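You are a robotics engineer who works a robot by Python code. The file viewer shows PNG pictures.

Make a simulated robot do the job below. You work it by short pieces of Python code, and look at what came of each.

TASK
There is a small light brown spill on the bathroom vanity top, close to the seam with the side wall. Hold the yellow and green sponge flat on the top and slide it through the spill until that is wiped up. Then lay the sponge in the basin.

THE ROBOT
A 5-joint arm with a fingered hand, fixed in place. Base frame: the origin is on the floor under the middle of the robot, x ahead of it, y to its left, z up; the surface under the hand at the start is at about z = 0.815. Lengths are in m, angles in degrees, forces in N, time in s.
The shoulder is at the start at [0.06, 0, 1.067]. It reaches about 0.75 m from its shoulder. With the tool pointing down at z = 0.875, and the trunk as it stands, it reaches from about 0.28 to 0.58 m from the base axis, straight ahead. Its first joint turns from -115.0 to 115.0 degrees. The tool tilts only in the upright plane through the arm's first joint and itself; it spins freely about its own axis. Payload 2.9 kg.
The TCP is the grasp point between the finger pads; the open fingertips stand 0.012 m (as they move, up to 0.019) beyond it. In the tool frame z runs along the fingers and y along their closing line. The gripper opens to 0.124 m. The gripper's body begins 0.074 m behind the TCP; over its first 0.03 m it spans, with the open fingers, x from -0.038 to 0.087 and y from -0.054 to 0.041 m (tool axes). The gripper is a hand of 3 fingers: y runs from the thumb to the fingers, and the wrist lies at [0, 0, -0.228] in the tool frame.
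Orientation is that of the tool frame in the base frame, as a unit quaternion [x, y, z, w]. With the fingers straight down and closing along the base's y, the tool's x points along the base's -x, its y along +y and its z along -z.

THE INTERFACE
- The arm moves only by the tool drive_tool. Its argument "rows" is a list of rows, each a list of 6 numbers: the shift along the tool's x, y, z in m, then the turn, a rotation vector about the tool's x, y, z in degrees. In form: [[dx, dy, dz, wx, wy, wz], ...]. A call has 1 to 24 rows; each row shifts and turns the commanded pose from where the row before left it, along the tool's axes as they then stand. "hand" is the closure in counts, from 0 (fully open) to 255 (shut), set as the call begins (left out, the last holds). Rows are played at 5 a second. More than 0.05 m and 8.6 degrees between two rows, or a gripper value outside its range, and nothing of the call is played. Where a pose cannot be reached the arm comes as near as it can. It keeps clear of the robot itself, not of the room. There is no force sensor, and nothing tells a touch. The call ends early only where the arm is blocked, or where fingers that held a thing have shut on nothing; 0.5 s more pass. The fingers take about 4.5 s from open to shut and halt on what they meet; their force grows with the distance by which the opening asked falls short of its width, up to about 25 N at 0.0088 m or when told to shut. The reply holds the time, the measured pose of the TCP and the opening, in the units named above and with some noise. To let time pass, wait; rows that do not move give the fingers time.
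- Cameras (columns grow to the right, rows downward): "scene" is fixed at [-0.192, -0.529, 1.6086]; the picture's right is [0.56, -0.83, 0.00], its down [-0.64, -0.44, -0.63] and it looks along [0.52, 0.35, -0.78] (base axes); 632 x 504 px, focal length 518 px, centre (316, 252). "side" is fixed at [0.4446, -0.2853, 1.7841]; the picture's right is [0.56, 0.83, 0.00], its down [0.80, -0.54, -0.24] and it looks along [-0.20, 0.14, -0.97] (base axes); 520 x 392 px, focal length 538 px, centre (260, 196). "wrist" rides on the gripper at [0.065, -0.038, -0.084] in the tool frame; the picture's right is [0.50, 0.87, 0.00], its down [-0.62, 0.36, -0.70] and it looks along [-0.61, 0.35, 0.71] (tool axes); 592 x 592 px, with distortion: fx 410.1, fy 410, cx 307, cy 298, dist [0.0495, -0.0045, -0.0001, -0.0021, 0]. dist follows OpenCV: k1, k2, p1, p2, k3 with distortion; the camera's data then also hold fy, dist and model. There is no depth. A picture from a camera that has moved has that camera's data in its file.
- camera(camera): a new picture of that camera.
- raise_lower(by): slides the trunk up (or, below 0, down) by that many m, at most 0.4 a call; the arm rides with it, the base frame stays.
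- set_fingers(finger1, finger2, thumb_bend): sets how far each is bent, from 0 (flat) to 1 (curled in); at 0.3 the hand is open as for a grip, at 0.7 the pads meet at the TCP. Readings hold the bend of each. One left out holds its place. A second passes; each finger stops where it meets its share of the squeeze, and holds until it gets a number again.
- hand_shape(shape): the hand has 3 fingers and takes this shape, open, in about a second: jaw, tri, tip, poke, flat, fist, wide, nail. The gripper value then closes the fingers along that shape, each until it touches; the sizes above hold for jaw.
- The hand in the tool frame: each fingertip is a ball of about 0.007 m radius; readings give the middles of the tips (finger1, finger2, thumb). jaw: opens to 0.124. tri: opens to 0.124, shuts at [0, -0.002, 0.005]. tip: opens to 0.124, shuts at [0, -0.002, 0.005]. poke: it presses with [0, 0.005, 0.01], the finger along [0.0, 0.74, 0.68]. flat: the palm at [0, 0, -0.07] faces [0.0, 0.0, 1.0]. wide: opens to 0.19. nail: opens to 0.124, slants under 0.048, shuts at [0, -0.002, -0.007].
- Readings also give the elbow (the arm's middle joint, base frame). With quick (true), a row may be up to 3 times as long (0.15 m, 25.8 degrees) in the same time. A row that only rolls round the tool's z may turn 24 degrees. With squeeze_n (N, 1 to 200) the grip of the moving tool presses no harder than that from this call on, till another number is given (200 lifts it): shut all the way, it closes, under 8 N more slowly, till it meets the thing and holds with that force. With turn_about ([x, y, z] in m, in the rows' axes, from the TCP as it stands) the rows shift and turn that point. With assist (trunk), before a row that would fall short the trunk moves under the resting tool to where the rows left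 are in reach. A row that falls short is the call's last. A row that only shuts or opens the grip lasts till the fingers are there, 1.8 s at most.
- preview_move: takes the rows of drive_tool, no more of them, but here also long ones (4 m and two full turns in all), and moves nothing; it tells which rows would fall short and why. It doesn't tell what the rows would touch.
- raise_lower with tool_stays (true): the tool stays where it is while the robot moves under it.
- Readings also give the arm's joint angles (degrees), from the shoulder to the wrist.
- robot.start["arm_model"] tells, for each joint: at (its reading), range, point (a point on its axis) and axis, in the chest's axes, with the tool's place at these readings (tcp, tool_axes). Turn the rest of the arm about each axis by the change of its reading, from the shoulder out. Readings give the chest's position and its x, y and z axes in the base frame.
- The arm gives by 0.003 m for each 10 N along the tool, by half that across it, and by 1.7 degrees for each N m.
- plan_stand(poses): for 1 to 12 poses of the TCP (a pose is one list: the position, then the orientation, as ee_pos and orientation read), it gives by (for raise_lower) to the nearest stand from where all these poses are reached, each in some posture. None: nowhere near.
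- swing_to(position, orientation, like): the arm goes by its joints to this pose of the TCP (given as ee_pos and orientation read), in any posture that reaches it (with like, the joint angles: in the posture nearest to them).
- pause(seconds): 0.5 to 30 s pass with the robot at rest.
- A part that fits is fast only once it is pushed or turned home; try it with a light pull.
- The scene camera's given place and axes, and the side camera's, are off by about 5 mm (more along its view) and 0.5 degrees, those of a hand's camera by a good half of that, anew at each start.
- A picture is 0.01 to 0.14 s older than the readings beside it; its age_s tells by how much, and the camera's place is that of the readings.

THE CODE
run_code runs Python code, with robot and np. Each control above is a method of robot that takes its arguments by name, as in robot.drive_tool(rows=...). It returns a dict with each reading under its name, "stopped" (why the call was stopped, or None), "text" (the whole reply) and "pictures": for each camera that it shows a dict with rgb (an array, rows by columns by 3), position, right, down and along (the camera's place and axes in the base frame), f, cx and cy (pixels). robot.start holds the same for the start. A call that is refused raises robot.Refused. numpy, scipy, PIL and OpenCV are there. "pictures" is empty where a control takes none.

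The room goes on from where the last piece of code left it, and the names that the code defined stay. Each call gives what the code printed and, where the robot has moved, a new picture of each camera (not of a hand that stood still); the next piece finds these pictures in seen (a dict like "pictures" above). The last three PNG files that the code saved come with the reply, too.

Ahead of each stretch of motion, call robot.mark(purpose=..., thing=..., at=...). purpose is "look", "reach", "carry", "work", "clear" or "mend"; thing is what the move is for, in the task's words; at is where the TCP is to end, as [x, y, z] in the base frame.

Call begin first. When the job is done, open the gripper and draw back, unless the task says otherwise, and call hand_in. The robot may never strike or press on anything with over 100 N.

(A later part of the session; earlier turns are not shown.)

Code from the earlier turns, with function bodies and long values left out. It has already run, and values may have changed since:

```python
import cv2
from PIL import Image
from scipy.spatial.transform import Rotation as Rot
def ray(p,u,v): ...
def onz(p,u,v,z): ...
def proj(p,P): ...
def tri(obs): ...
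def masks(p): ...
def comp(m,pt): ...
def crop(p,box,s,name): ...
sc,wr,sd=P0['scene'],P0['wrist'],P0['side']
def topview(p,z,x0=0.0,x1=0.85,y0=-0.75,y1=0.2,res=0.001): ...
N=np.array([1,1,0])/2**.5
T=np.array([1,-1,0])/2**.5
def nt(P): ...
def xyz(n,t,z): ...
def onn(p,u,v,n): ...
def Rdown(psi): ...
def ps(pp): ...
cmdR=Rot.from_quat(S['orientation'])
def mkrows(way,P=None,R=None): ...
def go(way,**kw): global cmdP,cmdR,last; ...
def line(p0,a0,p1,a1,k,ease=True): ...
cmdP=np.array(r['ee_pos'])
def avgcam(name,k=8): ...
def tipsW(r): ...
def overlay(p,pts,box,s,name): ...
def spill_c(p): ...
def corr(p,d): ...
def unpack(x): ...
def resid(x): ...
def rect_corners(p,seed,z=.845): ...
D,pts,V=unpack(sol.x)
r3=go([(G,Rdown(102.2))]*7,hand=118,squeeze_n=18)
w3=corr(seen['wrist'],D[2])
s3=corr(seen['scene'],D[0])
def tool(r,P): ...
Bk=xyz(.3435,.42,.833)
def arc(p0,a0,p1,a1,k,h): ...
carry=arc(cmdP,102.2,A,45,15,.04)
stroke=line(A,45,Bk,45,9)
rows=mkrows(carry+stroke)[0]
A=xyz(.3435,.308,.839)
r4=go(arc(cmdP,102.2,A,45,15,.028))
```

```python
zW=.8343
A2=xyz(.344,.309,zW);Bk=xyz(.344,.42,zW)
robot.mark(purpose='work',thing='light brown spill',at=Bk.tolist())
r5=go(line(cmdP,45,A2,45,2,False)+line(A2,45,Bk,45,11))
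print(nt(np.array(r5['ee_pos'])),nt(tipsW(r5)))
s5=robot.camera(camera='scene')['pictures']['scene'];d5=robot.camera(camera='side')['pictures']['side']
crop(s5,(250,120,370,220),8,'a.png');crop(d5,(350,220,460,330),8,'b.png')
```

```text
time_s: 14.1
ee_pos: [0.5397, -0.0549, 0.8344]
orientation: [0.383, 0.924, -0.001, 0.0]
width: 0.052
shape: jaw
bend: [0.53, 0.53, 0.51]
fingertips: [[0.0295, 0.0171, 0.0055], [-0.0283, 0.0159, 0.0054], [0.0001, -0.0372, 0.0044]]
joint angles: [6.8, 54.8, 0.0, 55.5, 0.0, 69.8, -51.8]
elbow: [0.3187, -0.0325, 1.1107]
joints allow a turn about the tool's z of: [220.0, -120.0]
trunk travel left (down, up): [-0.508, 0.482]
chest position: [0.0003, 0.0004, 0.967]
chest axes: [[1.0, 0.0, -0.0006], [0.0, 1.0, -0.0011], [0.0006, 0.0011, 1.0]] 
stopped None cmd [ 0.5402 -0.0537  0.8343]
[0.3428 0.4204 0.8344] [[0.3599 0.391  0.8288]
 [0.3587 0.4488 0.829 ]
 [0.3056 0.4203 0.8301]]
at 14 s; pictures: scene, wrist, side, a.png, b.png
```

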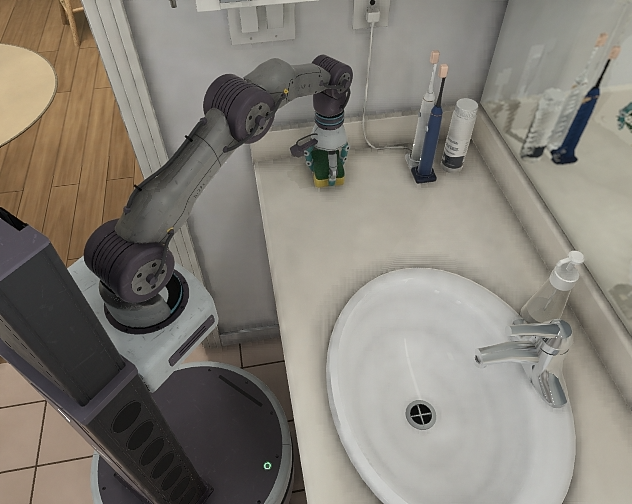

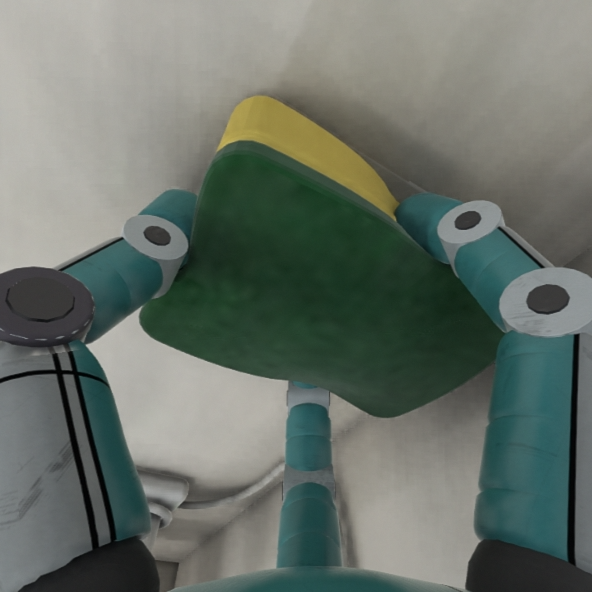

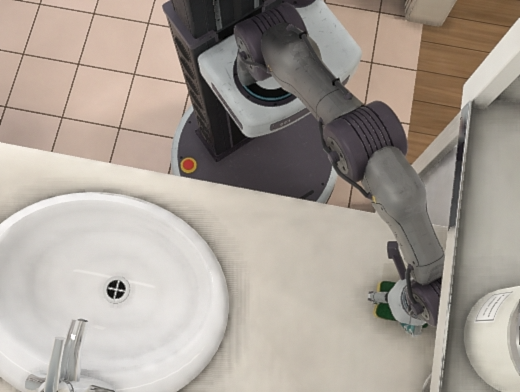

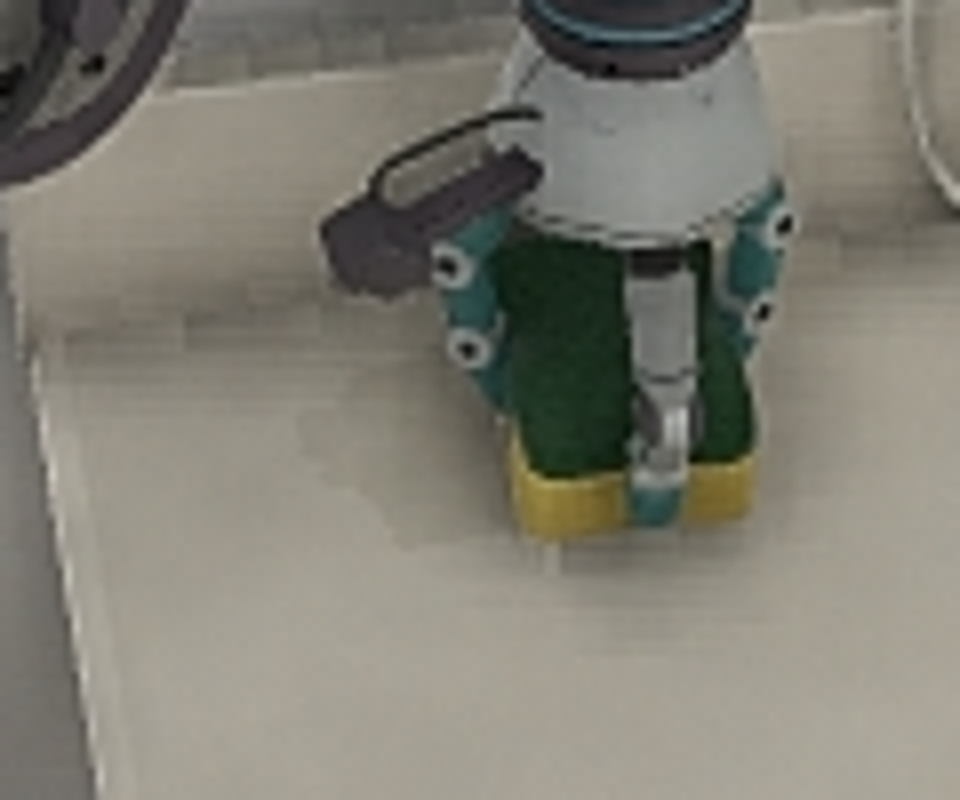

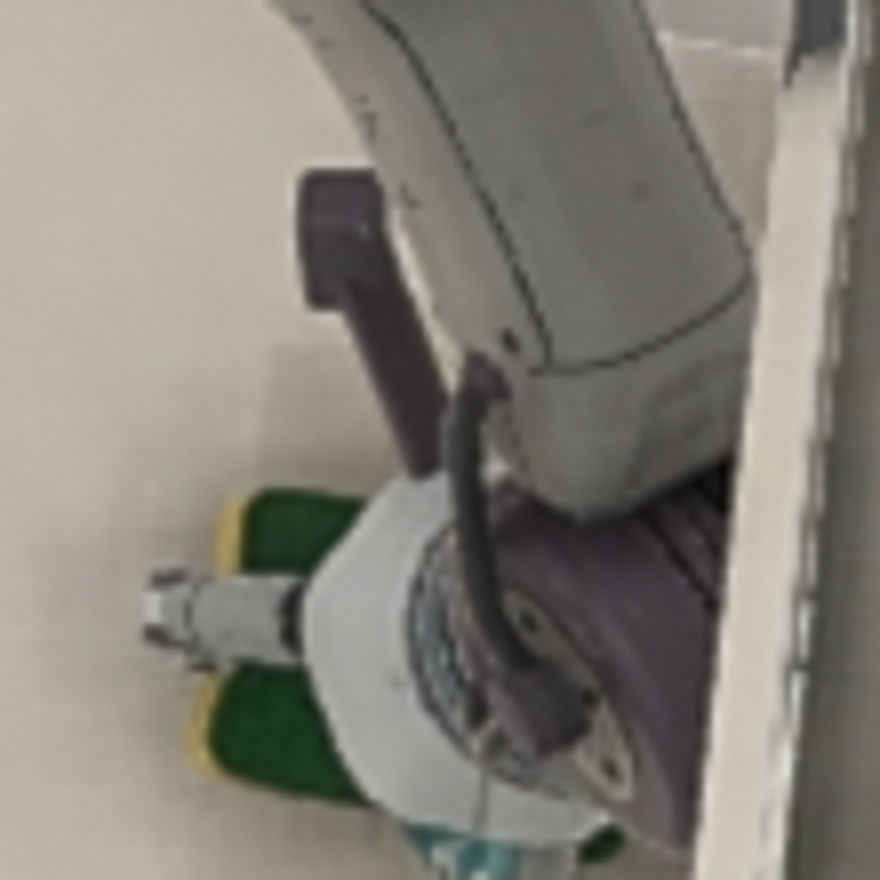

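```python
s5=avgcam('scene',6)
A3=xyz(.345,.306,zW-.0003)
robot.mark(purpose='work',thing='light brown spill',at=A3.tolist())
r6=go(line(cmdP,45,A3,45,11))
print(nt(np.array(r6['ee_pos'])),nt(tipsW(r6)))
s6=avgcam('scene',6);d6=avgcam('side',6)
crop(s6,(250,120,370,220),8,'a.png');crop(d6,(350,220,460,330),8,'b.png')
```

```text
time_s: 16.6
ee_pos: [0.4628, 0.025, 0.8343]
orientation: [0.383, 0.924, 0.0, 0.001]
width: 0.052
shape: jaw
bend: [0.53, 0.53, 0.51]
fingertips: [[0.0289, 0.0161, 0.006], [-0.0283, 0.0159, 0.0054], [0.0001, -0.0372, 0.0044]]
joint angles: [-3.6, 37.5, 0.0, 91.7, 0.0, 50.7, -41.4]
elbow: [0.2648, 0.0143, 1.1796]
joints allow a turn about the tool's z of: [210.0, -130.0]
trunk travel left (down, up): [-0.508, 0.482]
chest position: [0.0003, 0.0004, 0.9671]
chest axes: [[1.0, -0.0001, -0.0006], [0.0001, 1.0, -0.001], [0.0006, 0.001, 1.0]] 
stopped None cmd [0.4603 0.0276 0.834 ]
[0.3449 0.3096 0.8343] [[0.361  0.2807 0.8283]
 [0.3608 0.3379 0.829 ]
 [0.3077 0.3095 0.8299]]
at 17 s; pictures: scene, wrist, side, a.png, b.png
```

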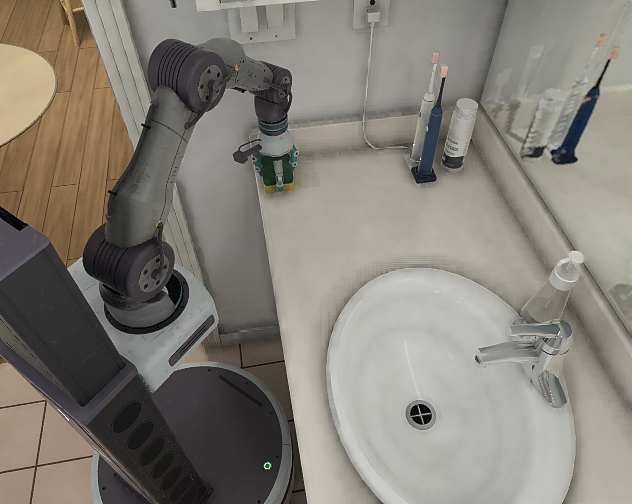

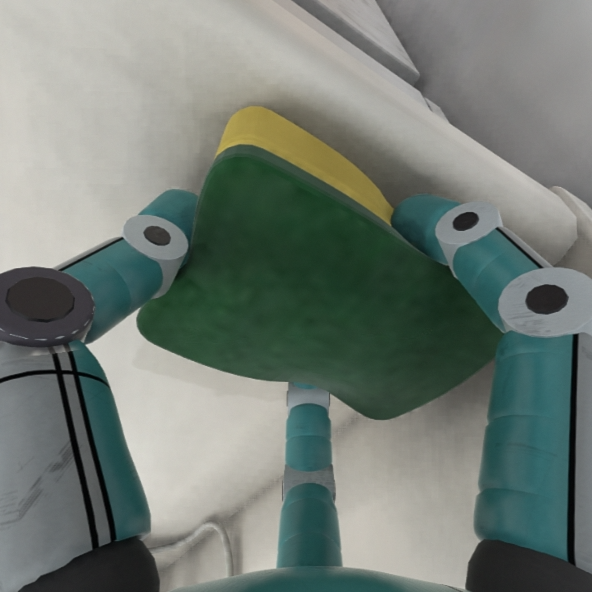

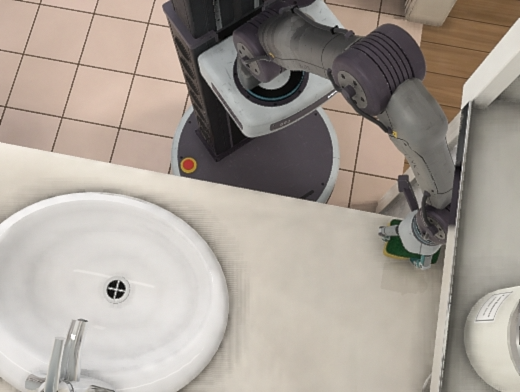

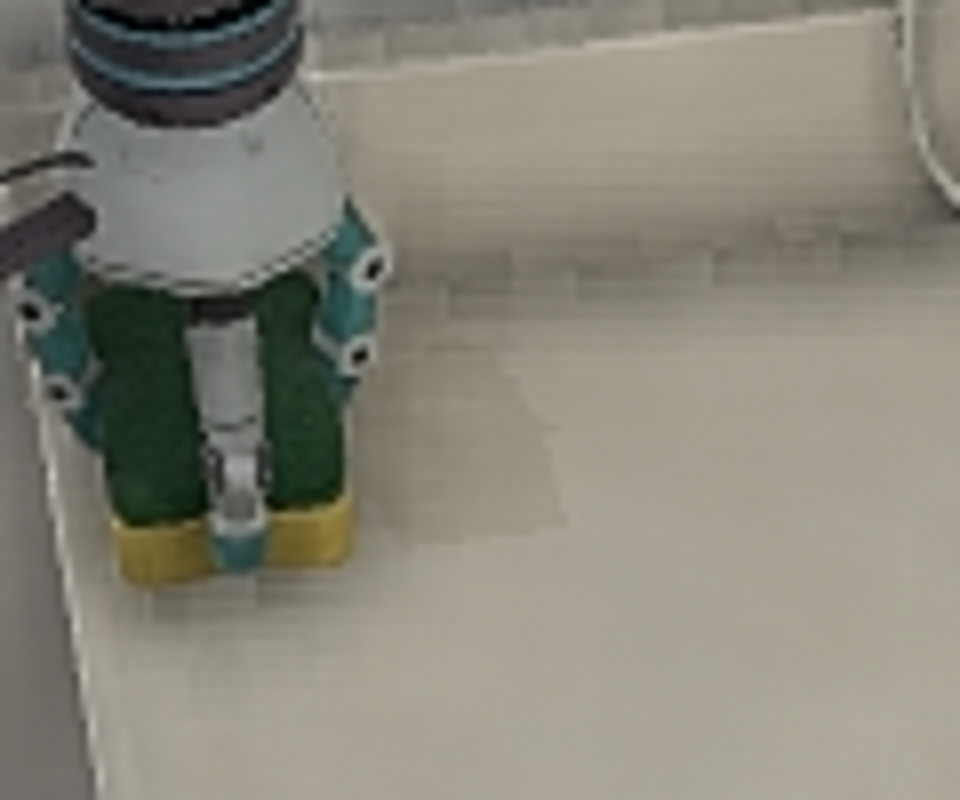

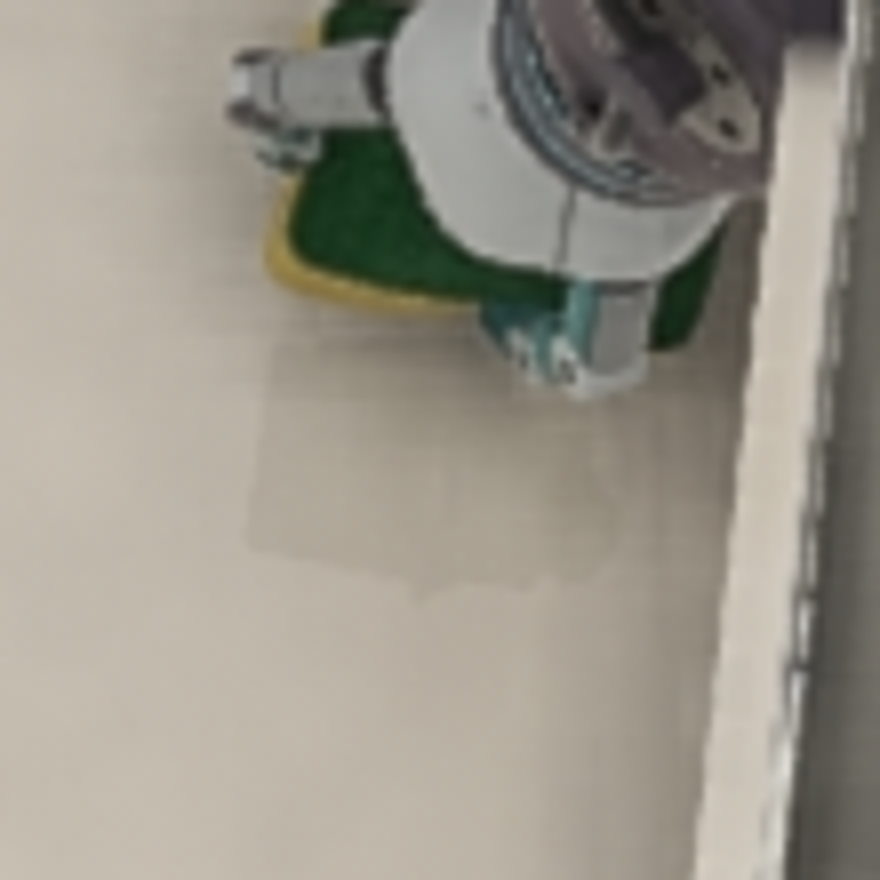

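```python
def ntview(p,z=.816,n0=.28,n1=.42,t0=.31,t1=.45,res=.0005):
    ns=np.arange(n1,n0,-res);ts=np.arange(t0,t1,res);A_,B_=np.meshgrid(ns,ts,indexing='ij')
    Q=A_[...,None]*N+B_[...,None]*T+[0,0,z]-p['position']
    a=Q@p['right']/(Q@p['along']);b=Q@p['down']/(Q@p['along'])
    if 'dist' in p:
        k1,k2,p1,p2,k3=p['dist'];r=a*a+b*b;f=1+k1*r+k2*r*r
        a,b=a*f+2*p1*a*b+p2*(r+2*a*a),b*f+p1*(r+2*b*b)+2*p2*a*b
    return cv2.remap(p['rgb'].astype(np.float32),(p['cx']+p['f']*a).astype(np.float32),(p['cy']+p['f']*b).astype(np.float32),cv2.INTER_LINEAR)
def step(p,t0=.357,t1=.375):
    f=lambda a,b:ntview(p,n0=a,n1=b,t0=t0,t1=t1).mean((0,1))
    return f(.317,.322)/f(.303,.308), f(.303,.308)/f(.289,.294)
for nm,p,i in(('s0',sc,0),('s5',s5,0),('s6',s6,0),('d0',sd,1),('d5',d5,1),('d6',d6,1)): print(nm,*step(corr(p,D[i])))
ims=[]
for p,i in((s5,0),(s6,0),(d6,1)):
    v=ntview(corr(p,D[i]));m=np.median(v[-40:],(0,1));ims.append(np.clip((v/m-.7)/.4*255,0,255))
Image.fromarray(np.hstack(ims).astype(np.uint8)).resize((1680,560)).save('a.png')
```

```text
s0 [0.7794 0.7005 0.523 ] [0.9999 0.9975 0.9933]
s5 [0.895  0.8914 0.8766] [0.9581 0.9548 0.9524]
s6 [0.8956 0.8899 0.8743] [0.9732 0.9742 0.9713]
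d0 [0.7878 0.7087 0.5309] [1.0038 1.0048 1.0049]
d5 [0.8842 0.8809 0.8579] [0.9749 0.9778 0.9746]
d6 [0.9142 0.9091 0.8917] [0.9751 0.9756 0.9741]
at 17 s; pictures: a.png
```

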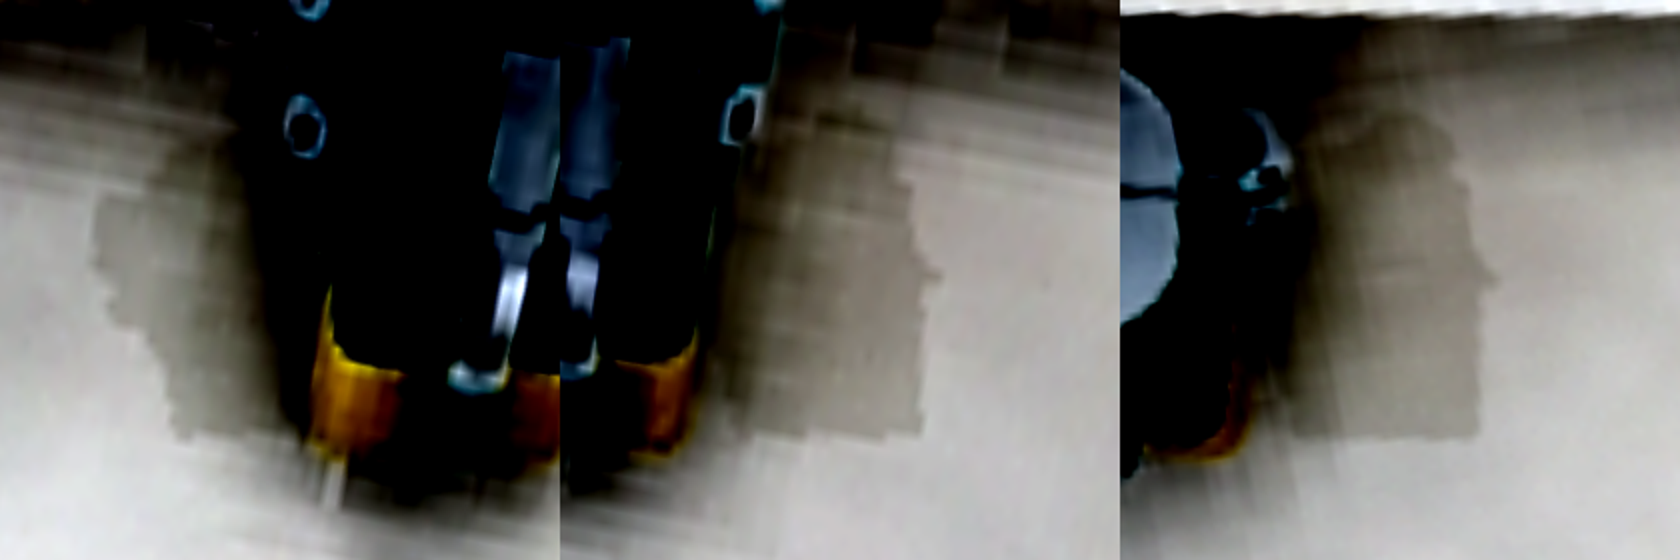

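```python
s6c,d6c=corr(s6,D[0]),corr(d6,D[1])
P,e=tri([(s6c,420.5,414.3),(d6c,116,289.3)]);print('drain',nt(P),e)
P,e=tri([(s6c,478,356),(d6c,79,321)]);print('spout',nt(P),e)
def enh(p,z):
    v=ntview(p,z,n0=-.45,n1=.08,t0=.28,t1=.74,res=.001).mean(2)
    v=cv2.GaussianBlur(v,(0,0),1.5);h=np.clip(128+14*(v-cv2.GaussianBlur(v,(0,0),14)),0,255).astype(np.uint8);return h
Image.fromarray(np.vstack([np.hstack([enh(p,z) for z in(.70,.73,.825)]) for p in(s6c,d6c)])).save('a.png')
crop(s6,(310,250,600,504),4,'b.png');crop(d6,(0,180,250,392),4,'c.png')
```

```text
drain [-0.1804  0.4883  0.698 ] [0.0, 0.0]
spout [-0.1757  0.5523  0.8858] [0.0008, 0.0008]
at 17 s; pictures: a.png, b.png, c.png
```

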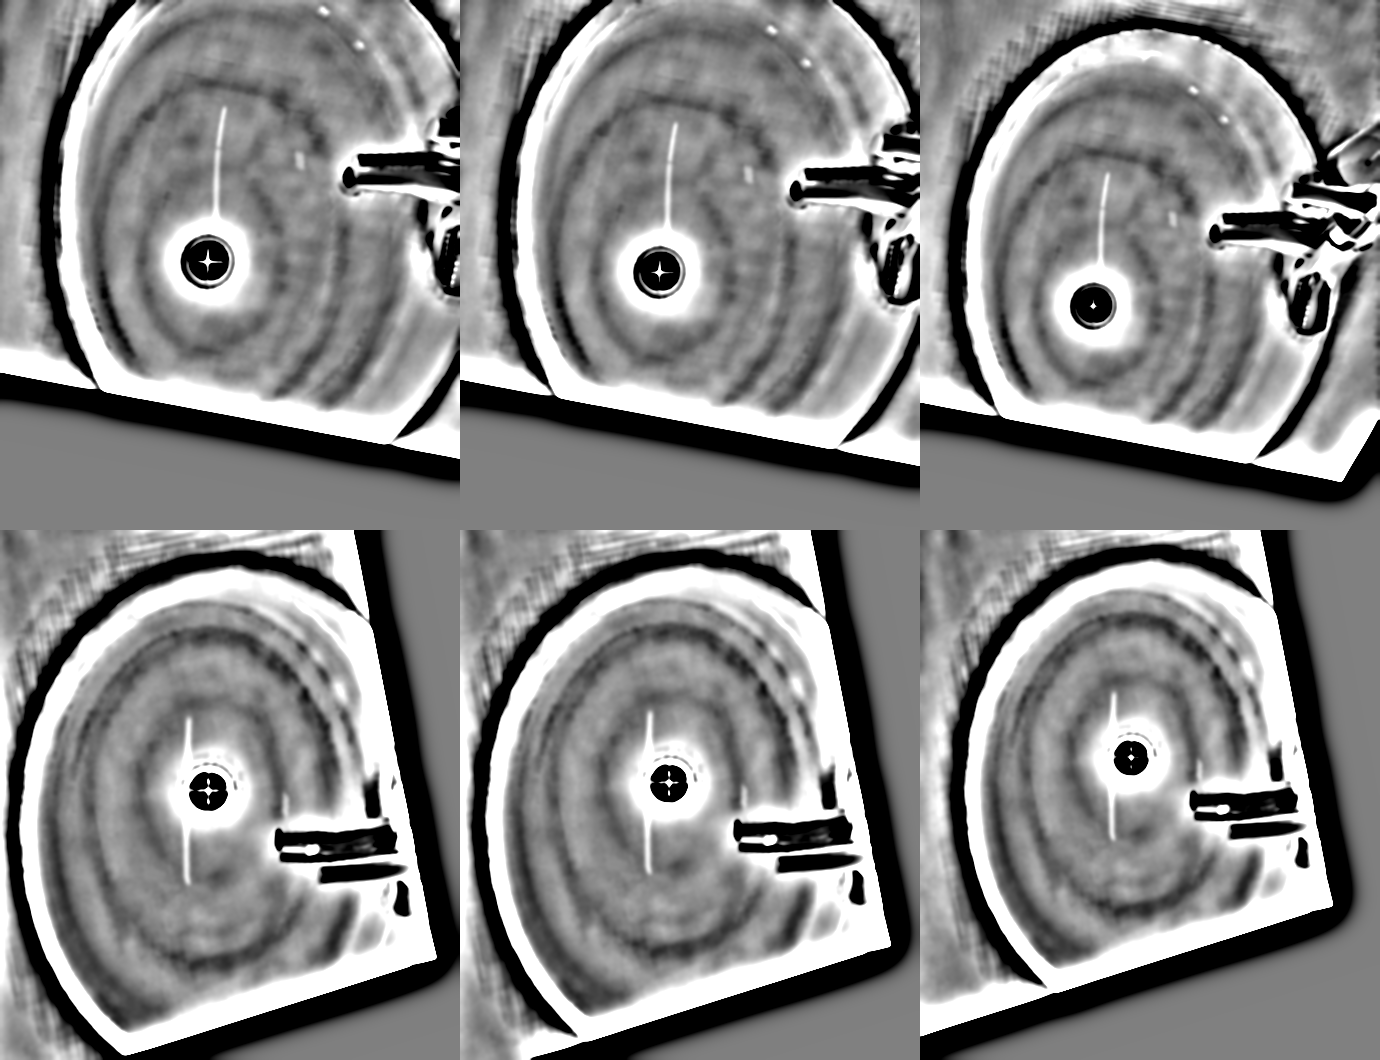

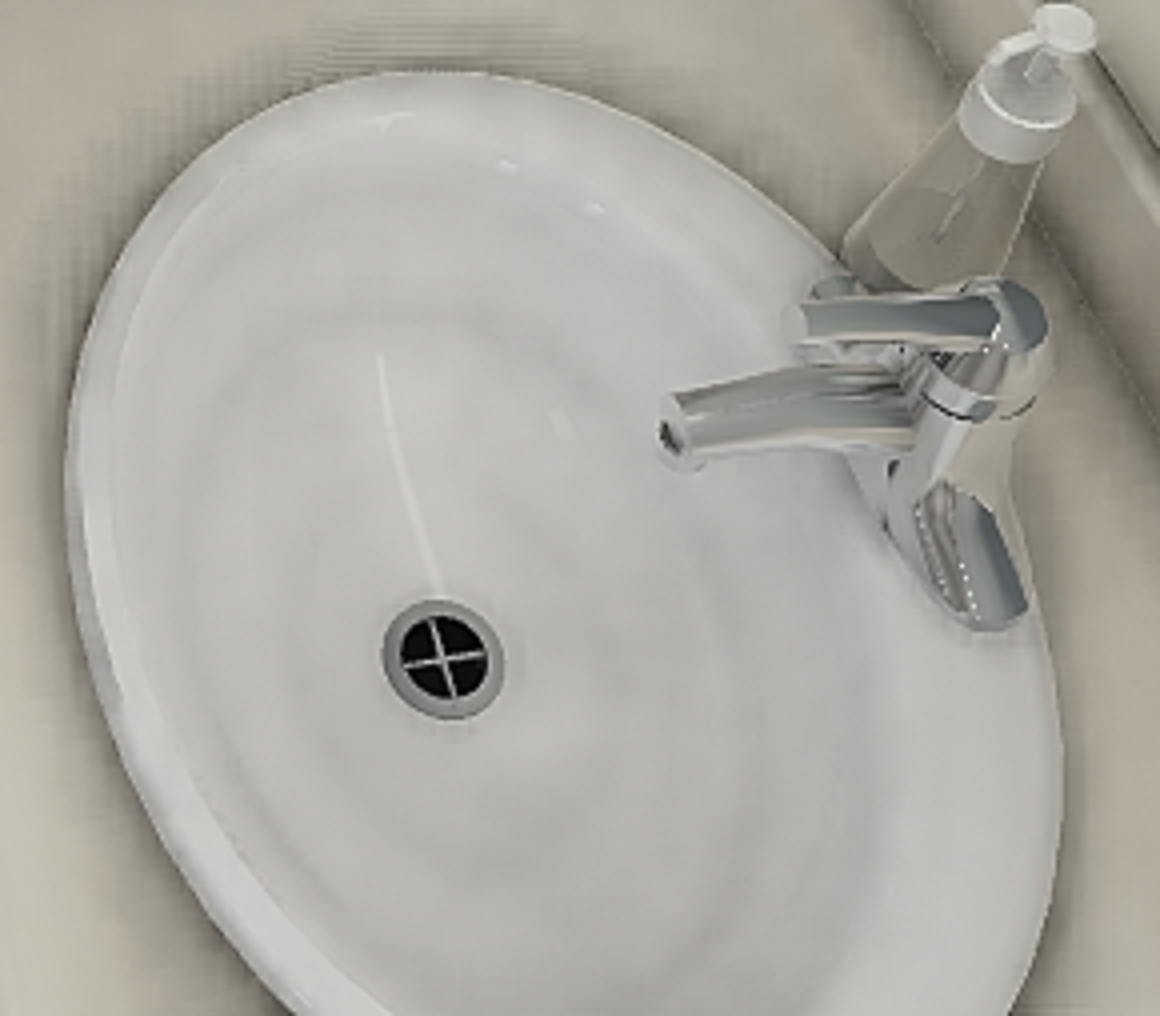

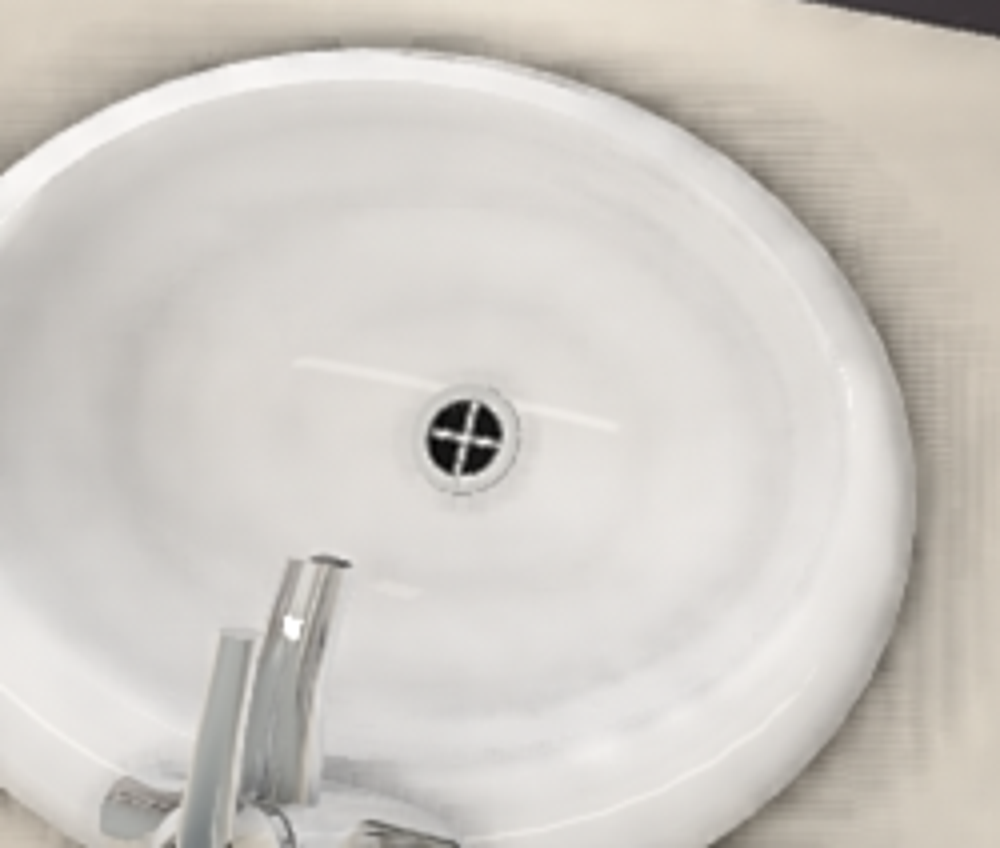

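```python
from scipy.interpolate import PchipInterpolator
K=np.array([[*nt(cmdP),45],[.338,.308,.850,44],[.29,.325,.868,36],[.18,.37,.888,14],[.05,.42,.892,-14],[-.05,.452,.876,-34],[-.11,.469,.825,-43],[-.130,.475,.77,-45],[-.132,.475,.729,-45]])
d=np.r_[0,np.cumsum(np.linalg.norm(np.diff(K[:,:3],axis=0),axis=1))];f=PchipInterpolator(d/d[-1],K)
s=np.arange(1,25)/24;Q=f(s*s*(3-2*s));way=[(xyz(*q[:3]),Rdown(q[3])) for q in Q]
rows=np.array(mkrows(way)[0]);print(np.linalg.norm(rows[:,:3],axis=1).max(),abs(rows[:,5]).max())
pv=robot.preview_move(rows=rows.tolist())['text'];print(pv)
if 'every row is in reach' in pv:
    robot.mark(purpose='carry',thing='yellow and green sponge',at=way[-1][0].tolist())
    r7=go(way);print(nt(np.array(r7['ee_pos'])))
    s7=avgcam('scene',4);d7=avgcam('side',4)
    for p,i in((s7,0),(d7,1)):print(step(corr(p,D[i])))
    crop(d7,(350,220,460,330),8,'a.png');crop(s7,(350,290,490,440),7,'b.png')
```

```text
0.03925993234846654 7.83894491412557
every row is in reach
fingertips at the last pose, as now bent (base frame): [[0.274, -0.422, 0.722], [0.235, -0.461, 0.722], [0.217, -0.404, 0.723]]
time_s: 21.9
ee_pos: [0.242, -0.4309, 0.7288]
orientation: [0.923, 0.384, 0.0, -0.002]
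width: 0.0519
shape: jaw
bend: [0.53, 0.53, 0.51]
fingertips: [[0.0297, 0.0165, 0.0058], [-0.0283, 0.0159, 0.0054], [0.0001, -0.0372, 0.0044]]
joint angles: [67.0, 61.5, 0.0, 68.8, 0.0, 49.8, -22.0]
elbow: [0.1677, -0.2499, 1.0768]
joints allow a turn about the tool's z of: [190.0, -150.0]
trunk travel left (down, up): [-0.508, 0.482]
chest position: [-0.0006, -0.0005, 0.9669]
chest axes: [[1.0, 0.0, 0.0001], [0.0, 1.0, 0.0008], [-0.0001, -0.0008, 1.0]] 
stopped None cmd [ 0.2425 -0.4292  0.729 ]
[-0.1336  0.4758  0.7288]
(array([0.9608, 0.9575, 0.9459], dtype=float32), array([0.9965, 0.9954, 0.9963], dtype=float32))
(array([0.9519, 0.9477, 0.9344], dtype=float32), array([0.9998, 0.9999, 0.9993], dtype=float32))
at 22 s; pictures: scene, wrist, side, a.png, b.png
```

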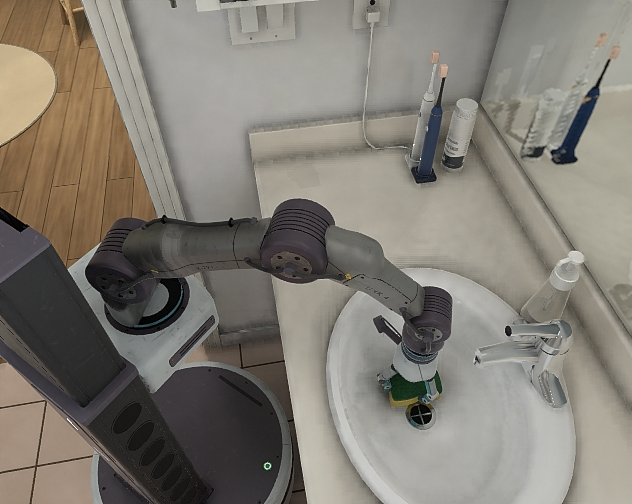

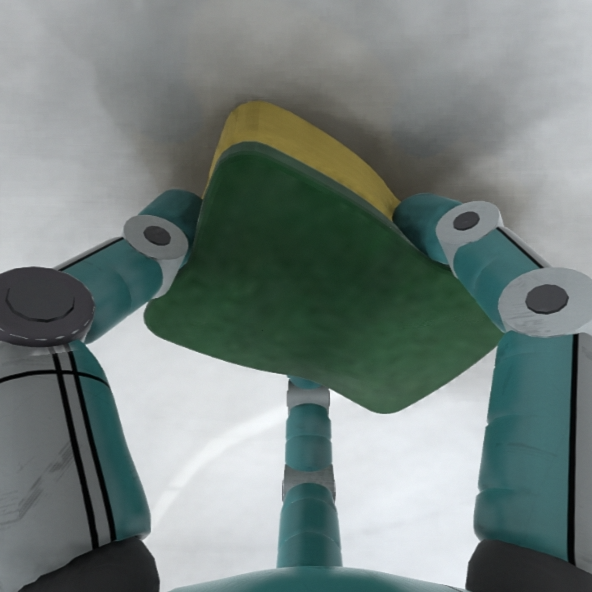

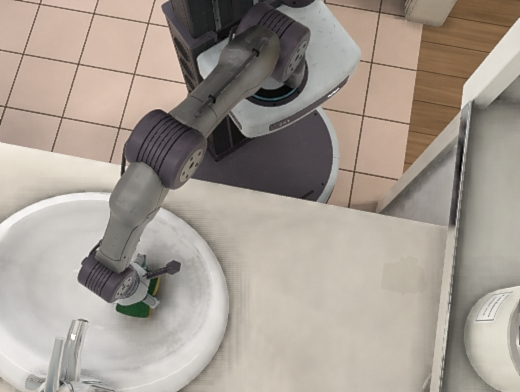

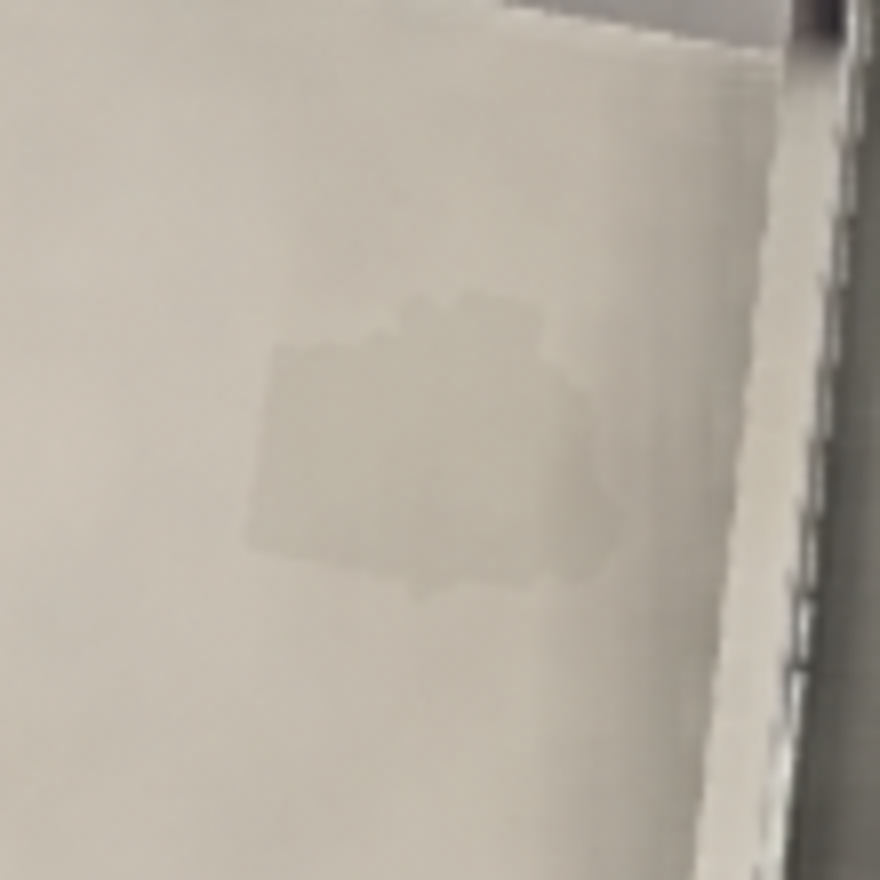

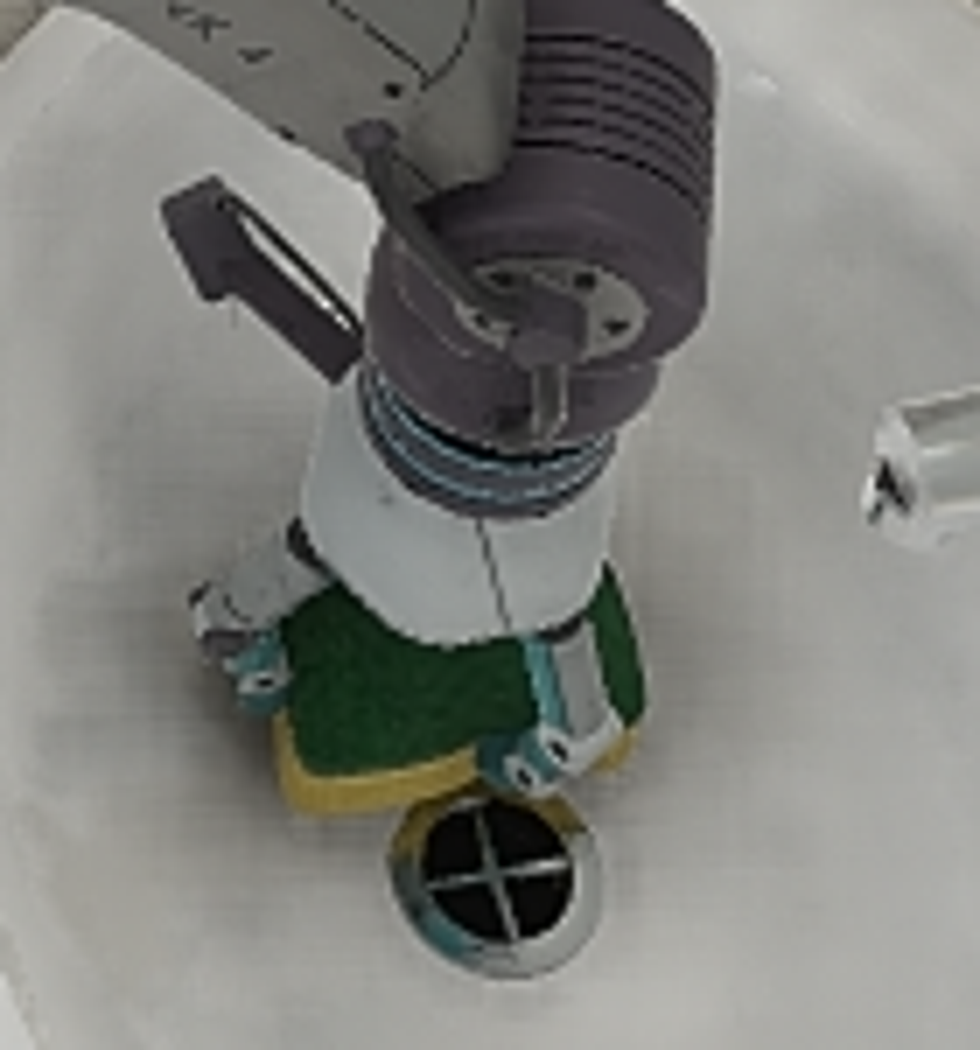

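```python
E=xyz(-.085,.43,.93)
robot.mark(purpose='clear',thing='yellow and green sponge',at=E.tolist())
r8=go([(cmdP,cmdR)],hand=45)
if r8['width']>.088:
    p0=cmdP.copy();s=np.arange(1,11)/10;u=s*s*(3-2*s)
    way=[(p0+(E-p0)*np.array([v*v,v*v,v]),Rdown(-45)) for v in u]
    r9=go(way,hand=0)
s9=avgcam('scene',4);d9=avgcam('side',4)
for p,i in((s9,0),(d9,1)):print(step(corr(p,D[i])))
crop(s9,(180,0,632,504),2,'a.png')
```

```text
time_s: 23.8
ee_pos: [0.2441, -0.4277, 0.728]
orientation: [0.923, 0.384, 0.0, -0.002]
width: 0.1025
shape: jaw
bend: [0.37, 0.37, 0.38]
fingertips: [[0.0495, 0.0297, 0.005], [-0.0501, 0.0302, 0.0042], [0.0, -0.0585, 0.0046]]
joint angles: [66.8, 61.1, 0.0, 69.7, 0.0, 49.4, -21.9]
elbow: [0.1663, -0.2483, 1.0777]
joints allow a turn about the tool's z of: [190.0, -150.0]
trunk travel left (down, up): [-0.508, 0.482]
chest position: [-0.0005, -0.0004, 0.9669]
chest axes: [[1.0, 0.0, 0.0], [0.0, 1.0, 0.0008], [0.0, -0.0008, 1.0]] 
stopped None cmd [ 0.2425 -0.4292  0.729 ]
time_s: 26.1
ee_pos: [0.2426, -0.3649, 0.929]
orientation: [0.923, 0.384, 0.0, 0.0]
width: 0.1237
shape: jaw
bend: [0.3, 0.3, 0.3]
fingertips: [[0.0591, 0.0335, 0.005], [-0.0594, 0.0343, 0.0054], [0.0003, -0.0692, 0.0049]]
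joint angles: [63.3, 32.2, 0.0, 76.5, 0.0, 71.4, -18.4]
elbow: [0.1415, -0.1639, 1.1989]
joints allow a turn about the tool's z of: [190.0, -150.0]
trunk travel left (down, up): [-0.508, 0.482]
chest position: [0.0004, -0.0002, 0.9665]
chest axes: [[1.0, 0.0, 0.0002], [0.0, 1.0, 0.0002], [-0.0002, -0.0002, 1.0]] 
stopped None cmd [ 0.244  -0.3642  0.93  ]
(array([0.9552, 0.9551, 0.976 ], dtype=float32), array([0.6271, 0.6273, 0.6222], dtype=float32))
(array([0.9608, 0.9569, 0.9472], dtype=float32), array([0.9993, 1.001 , 0.9985], dtype=float32))
at 26 s; pictures: scene, wrist, side, a.png
```

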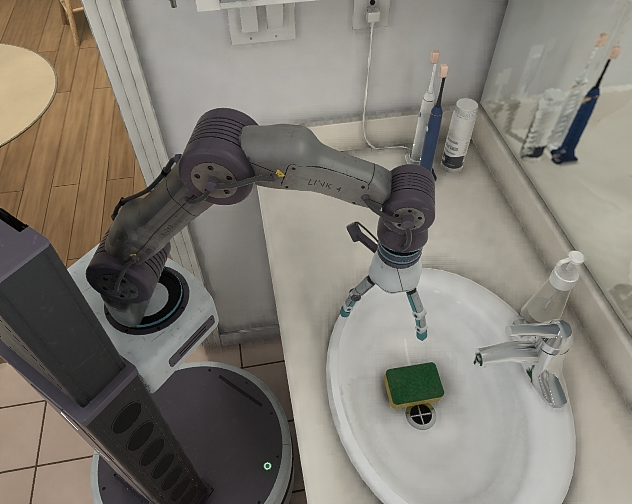

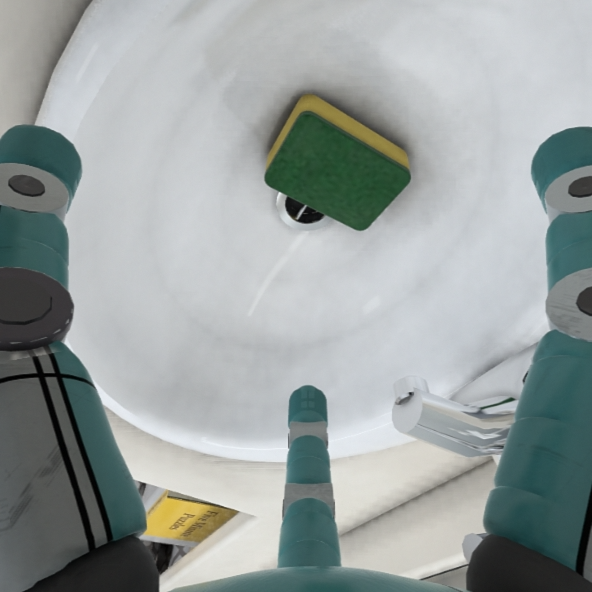

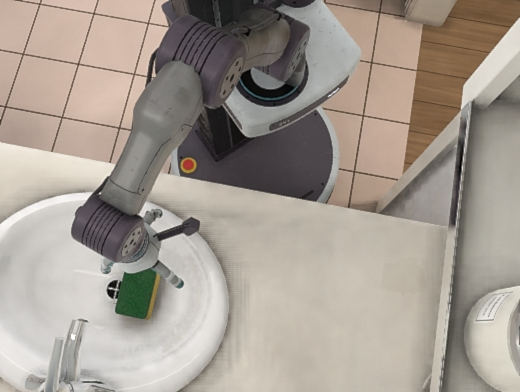

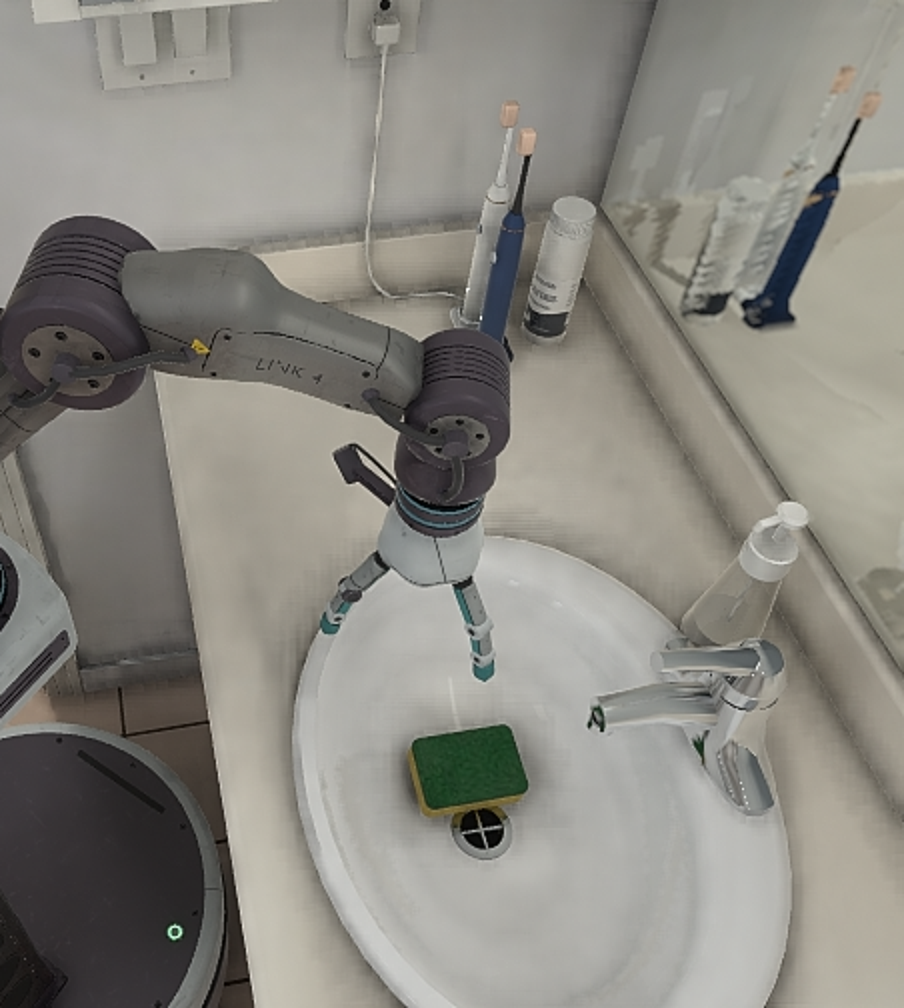

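Request:
hand_in()

```text
Handed in.
```

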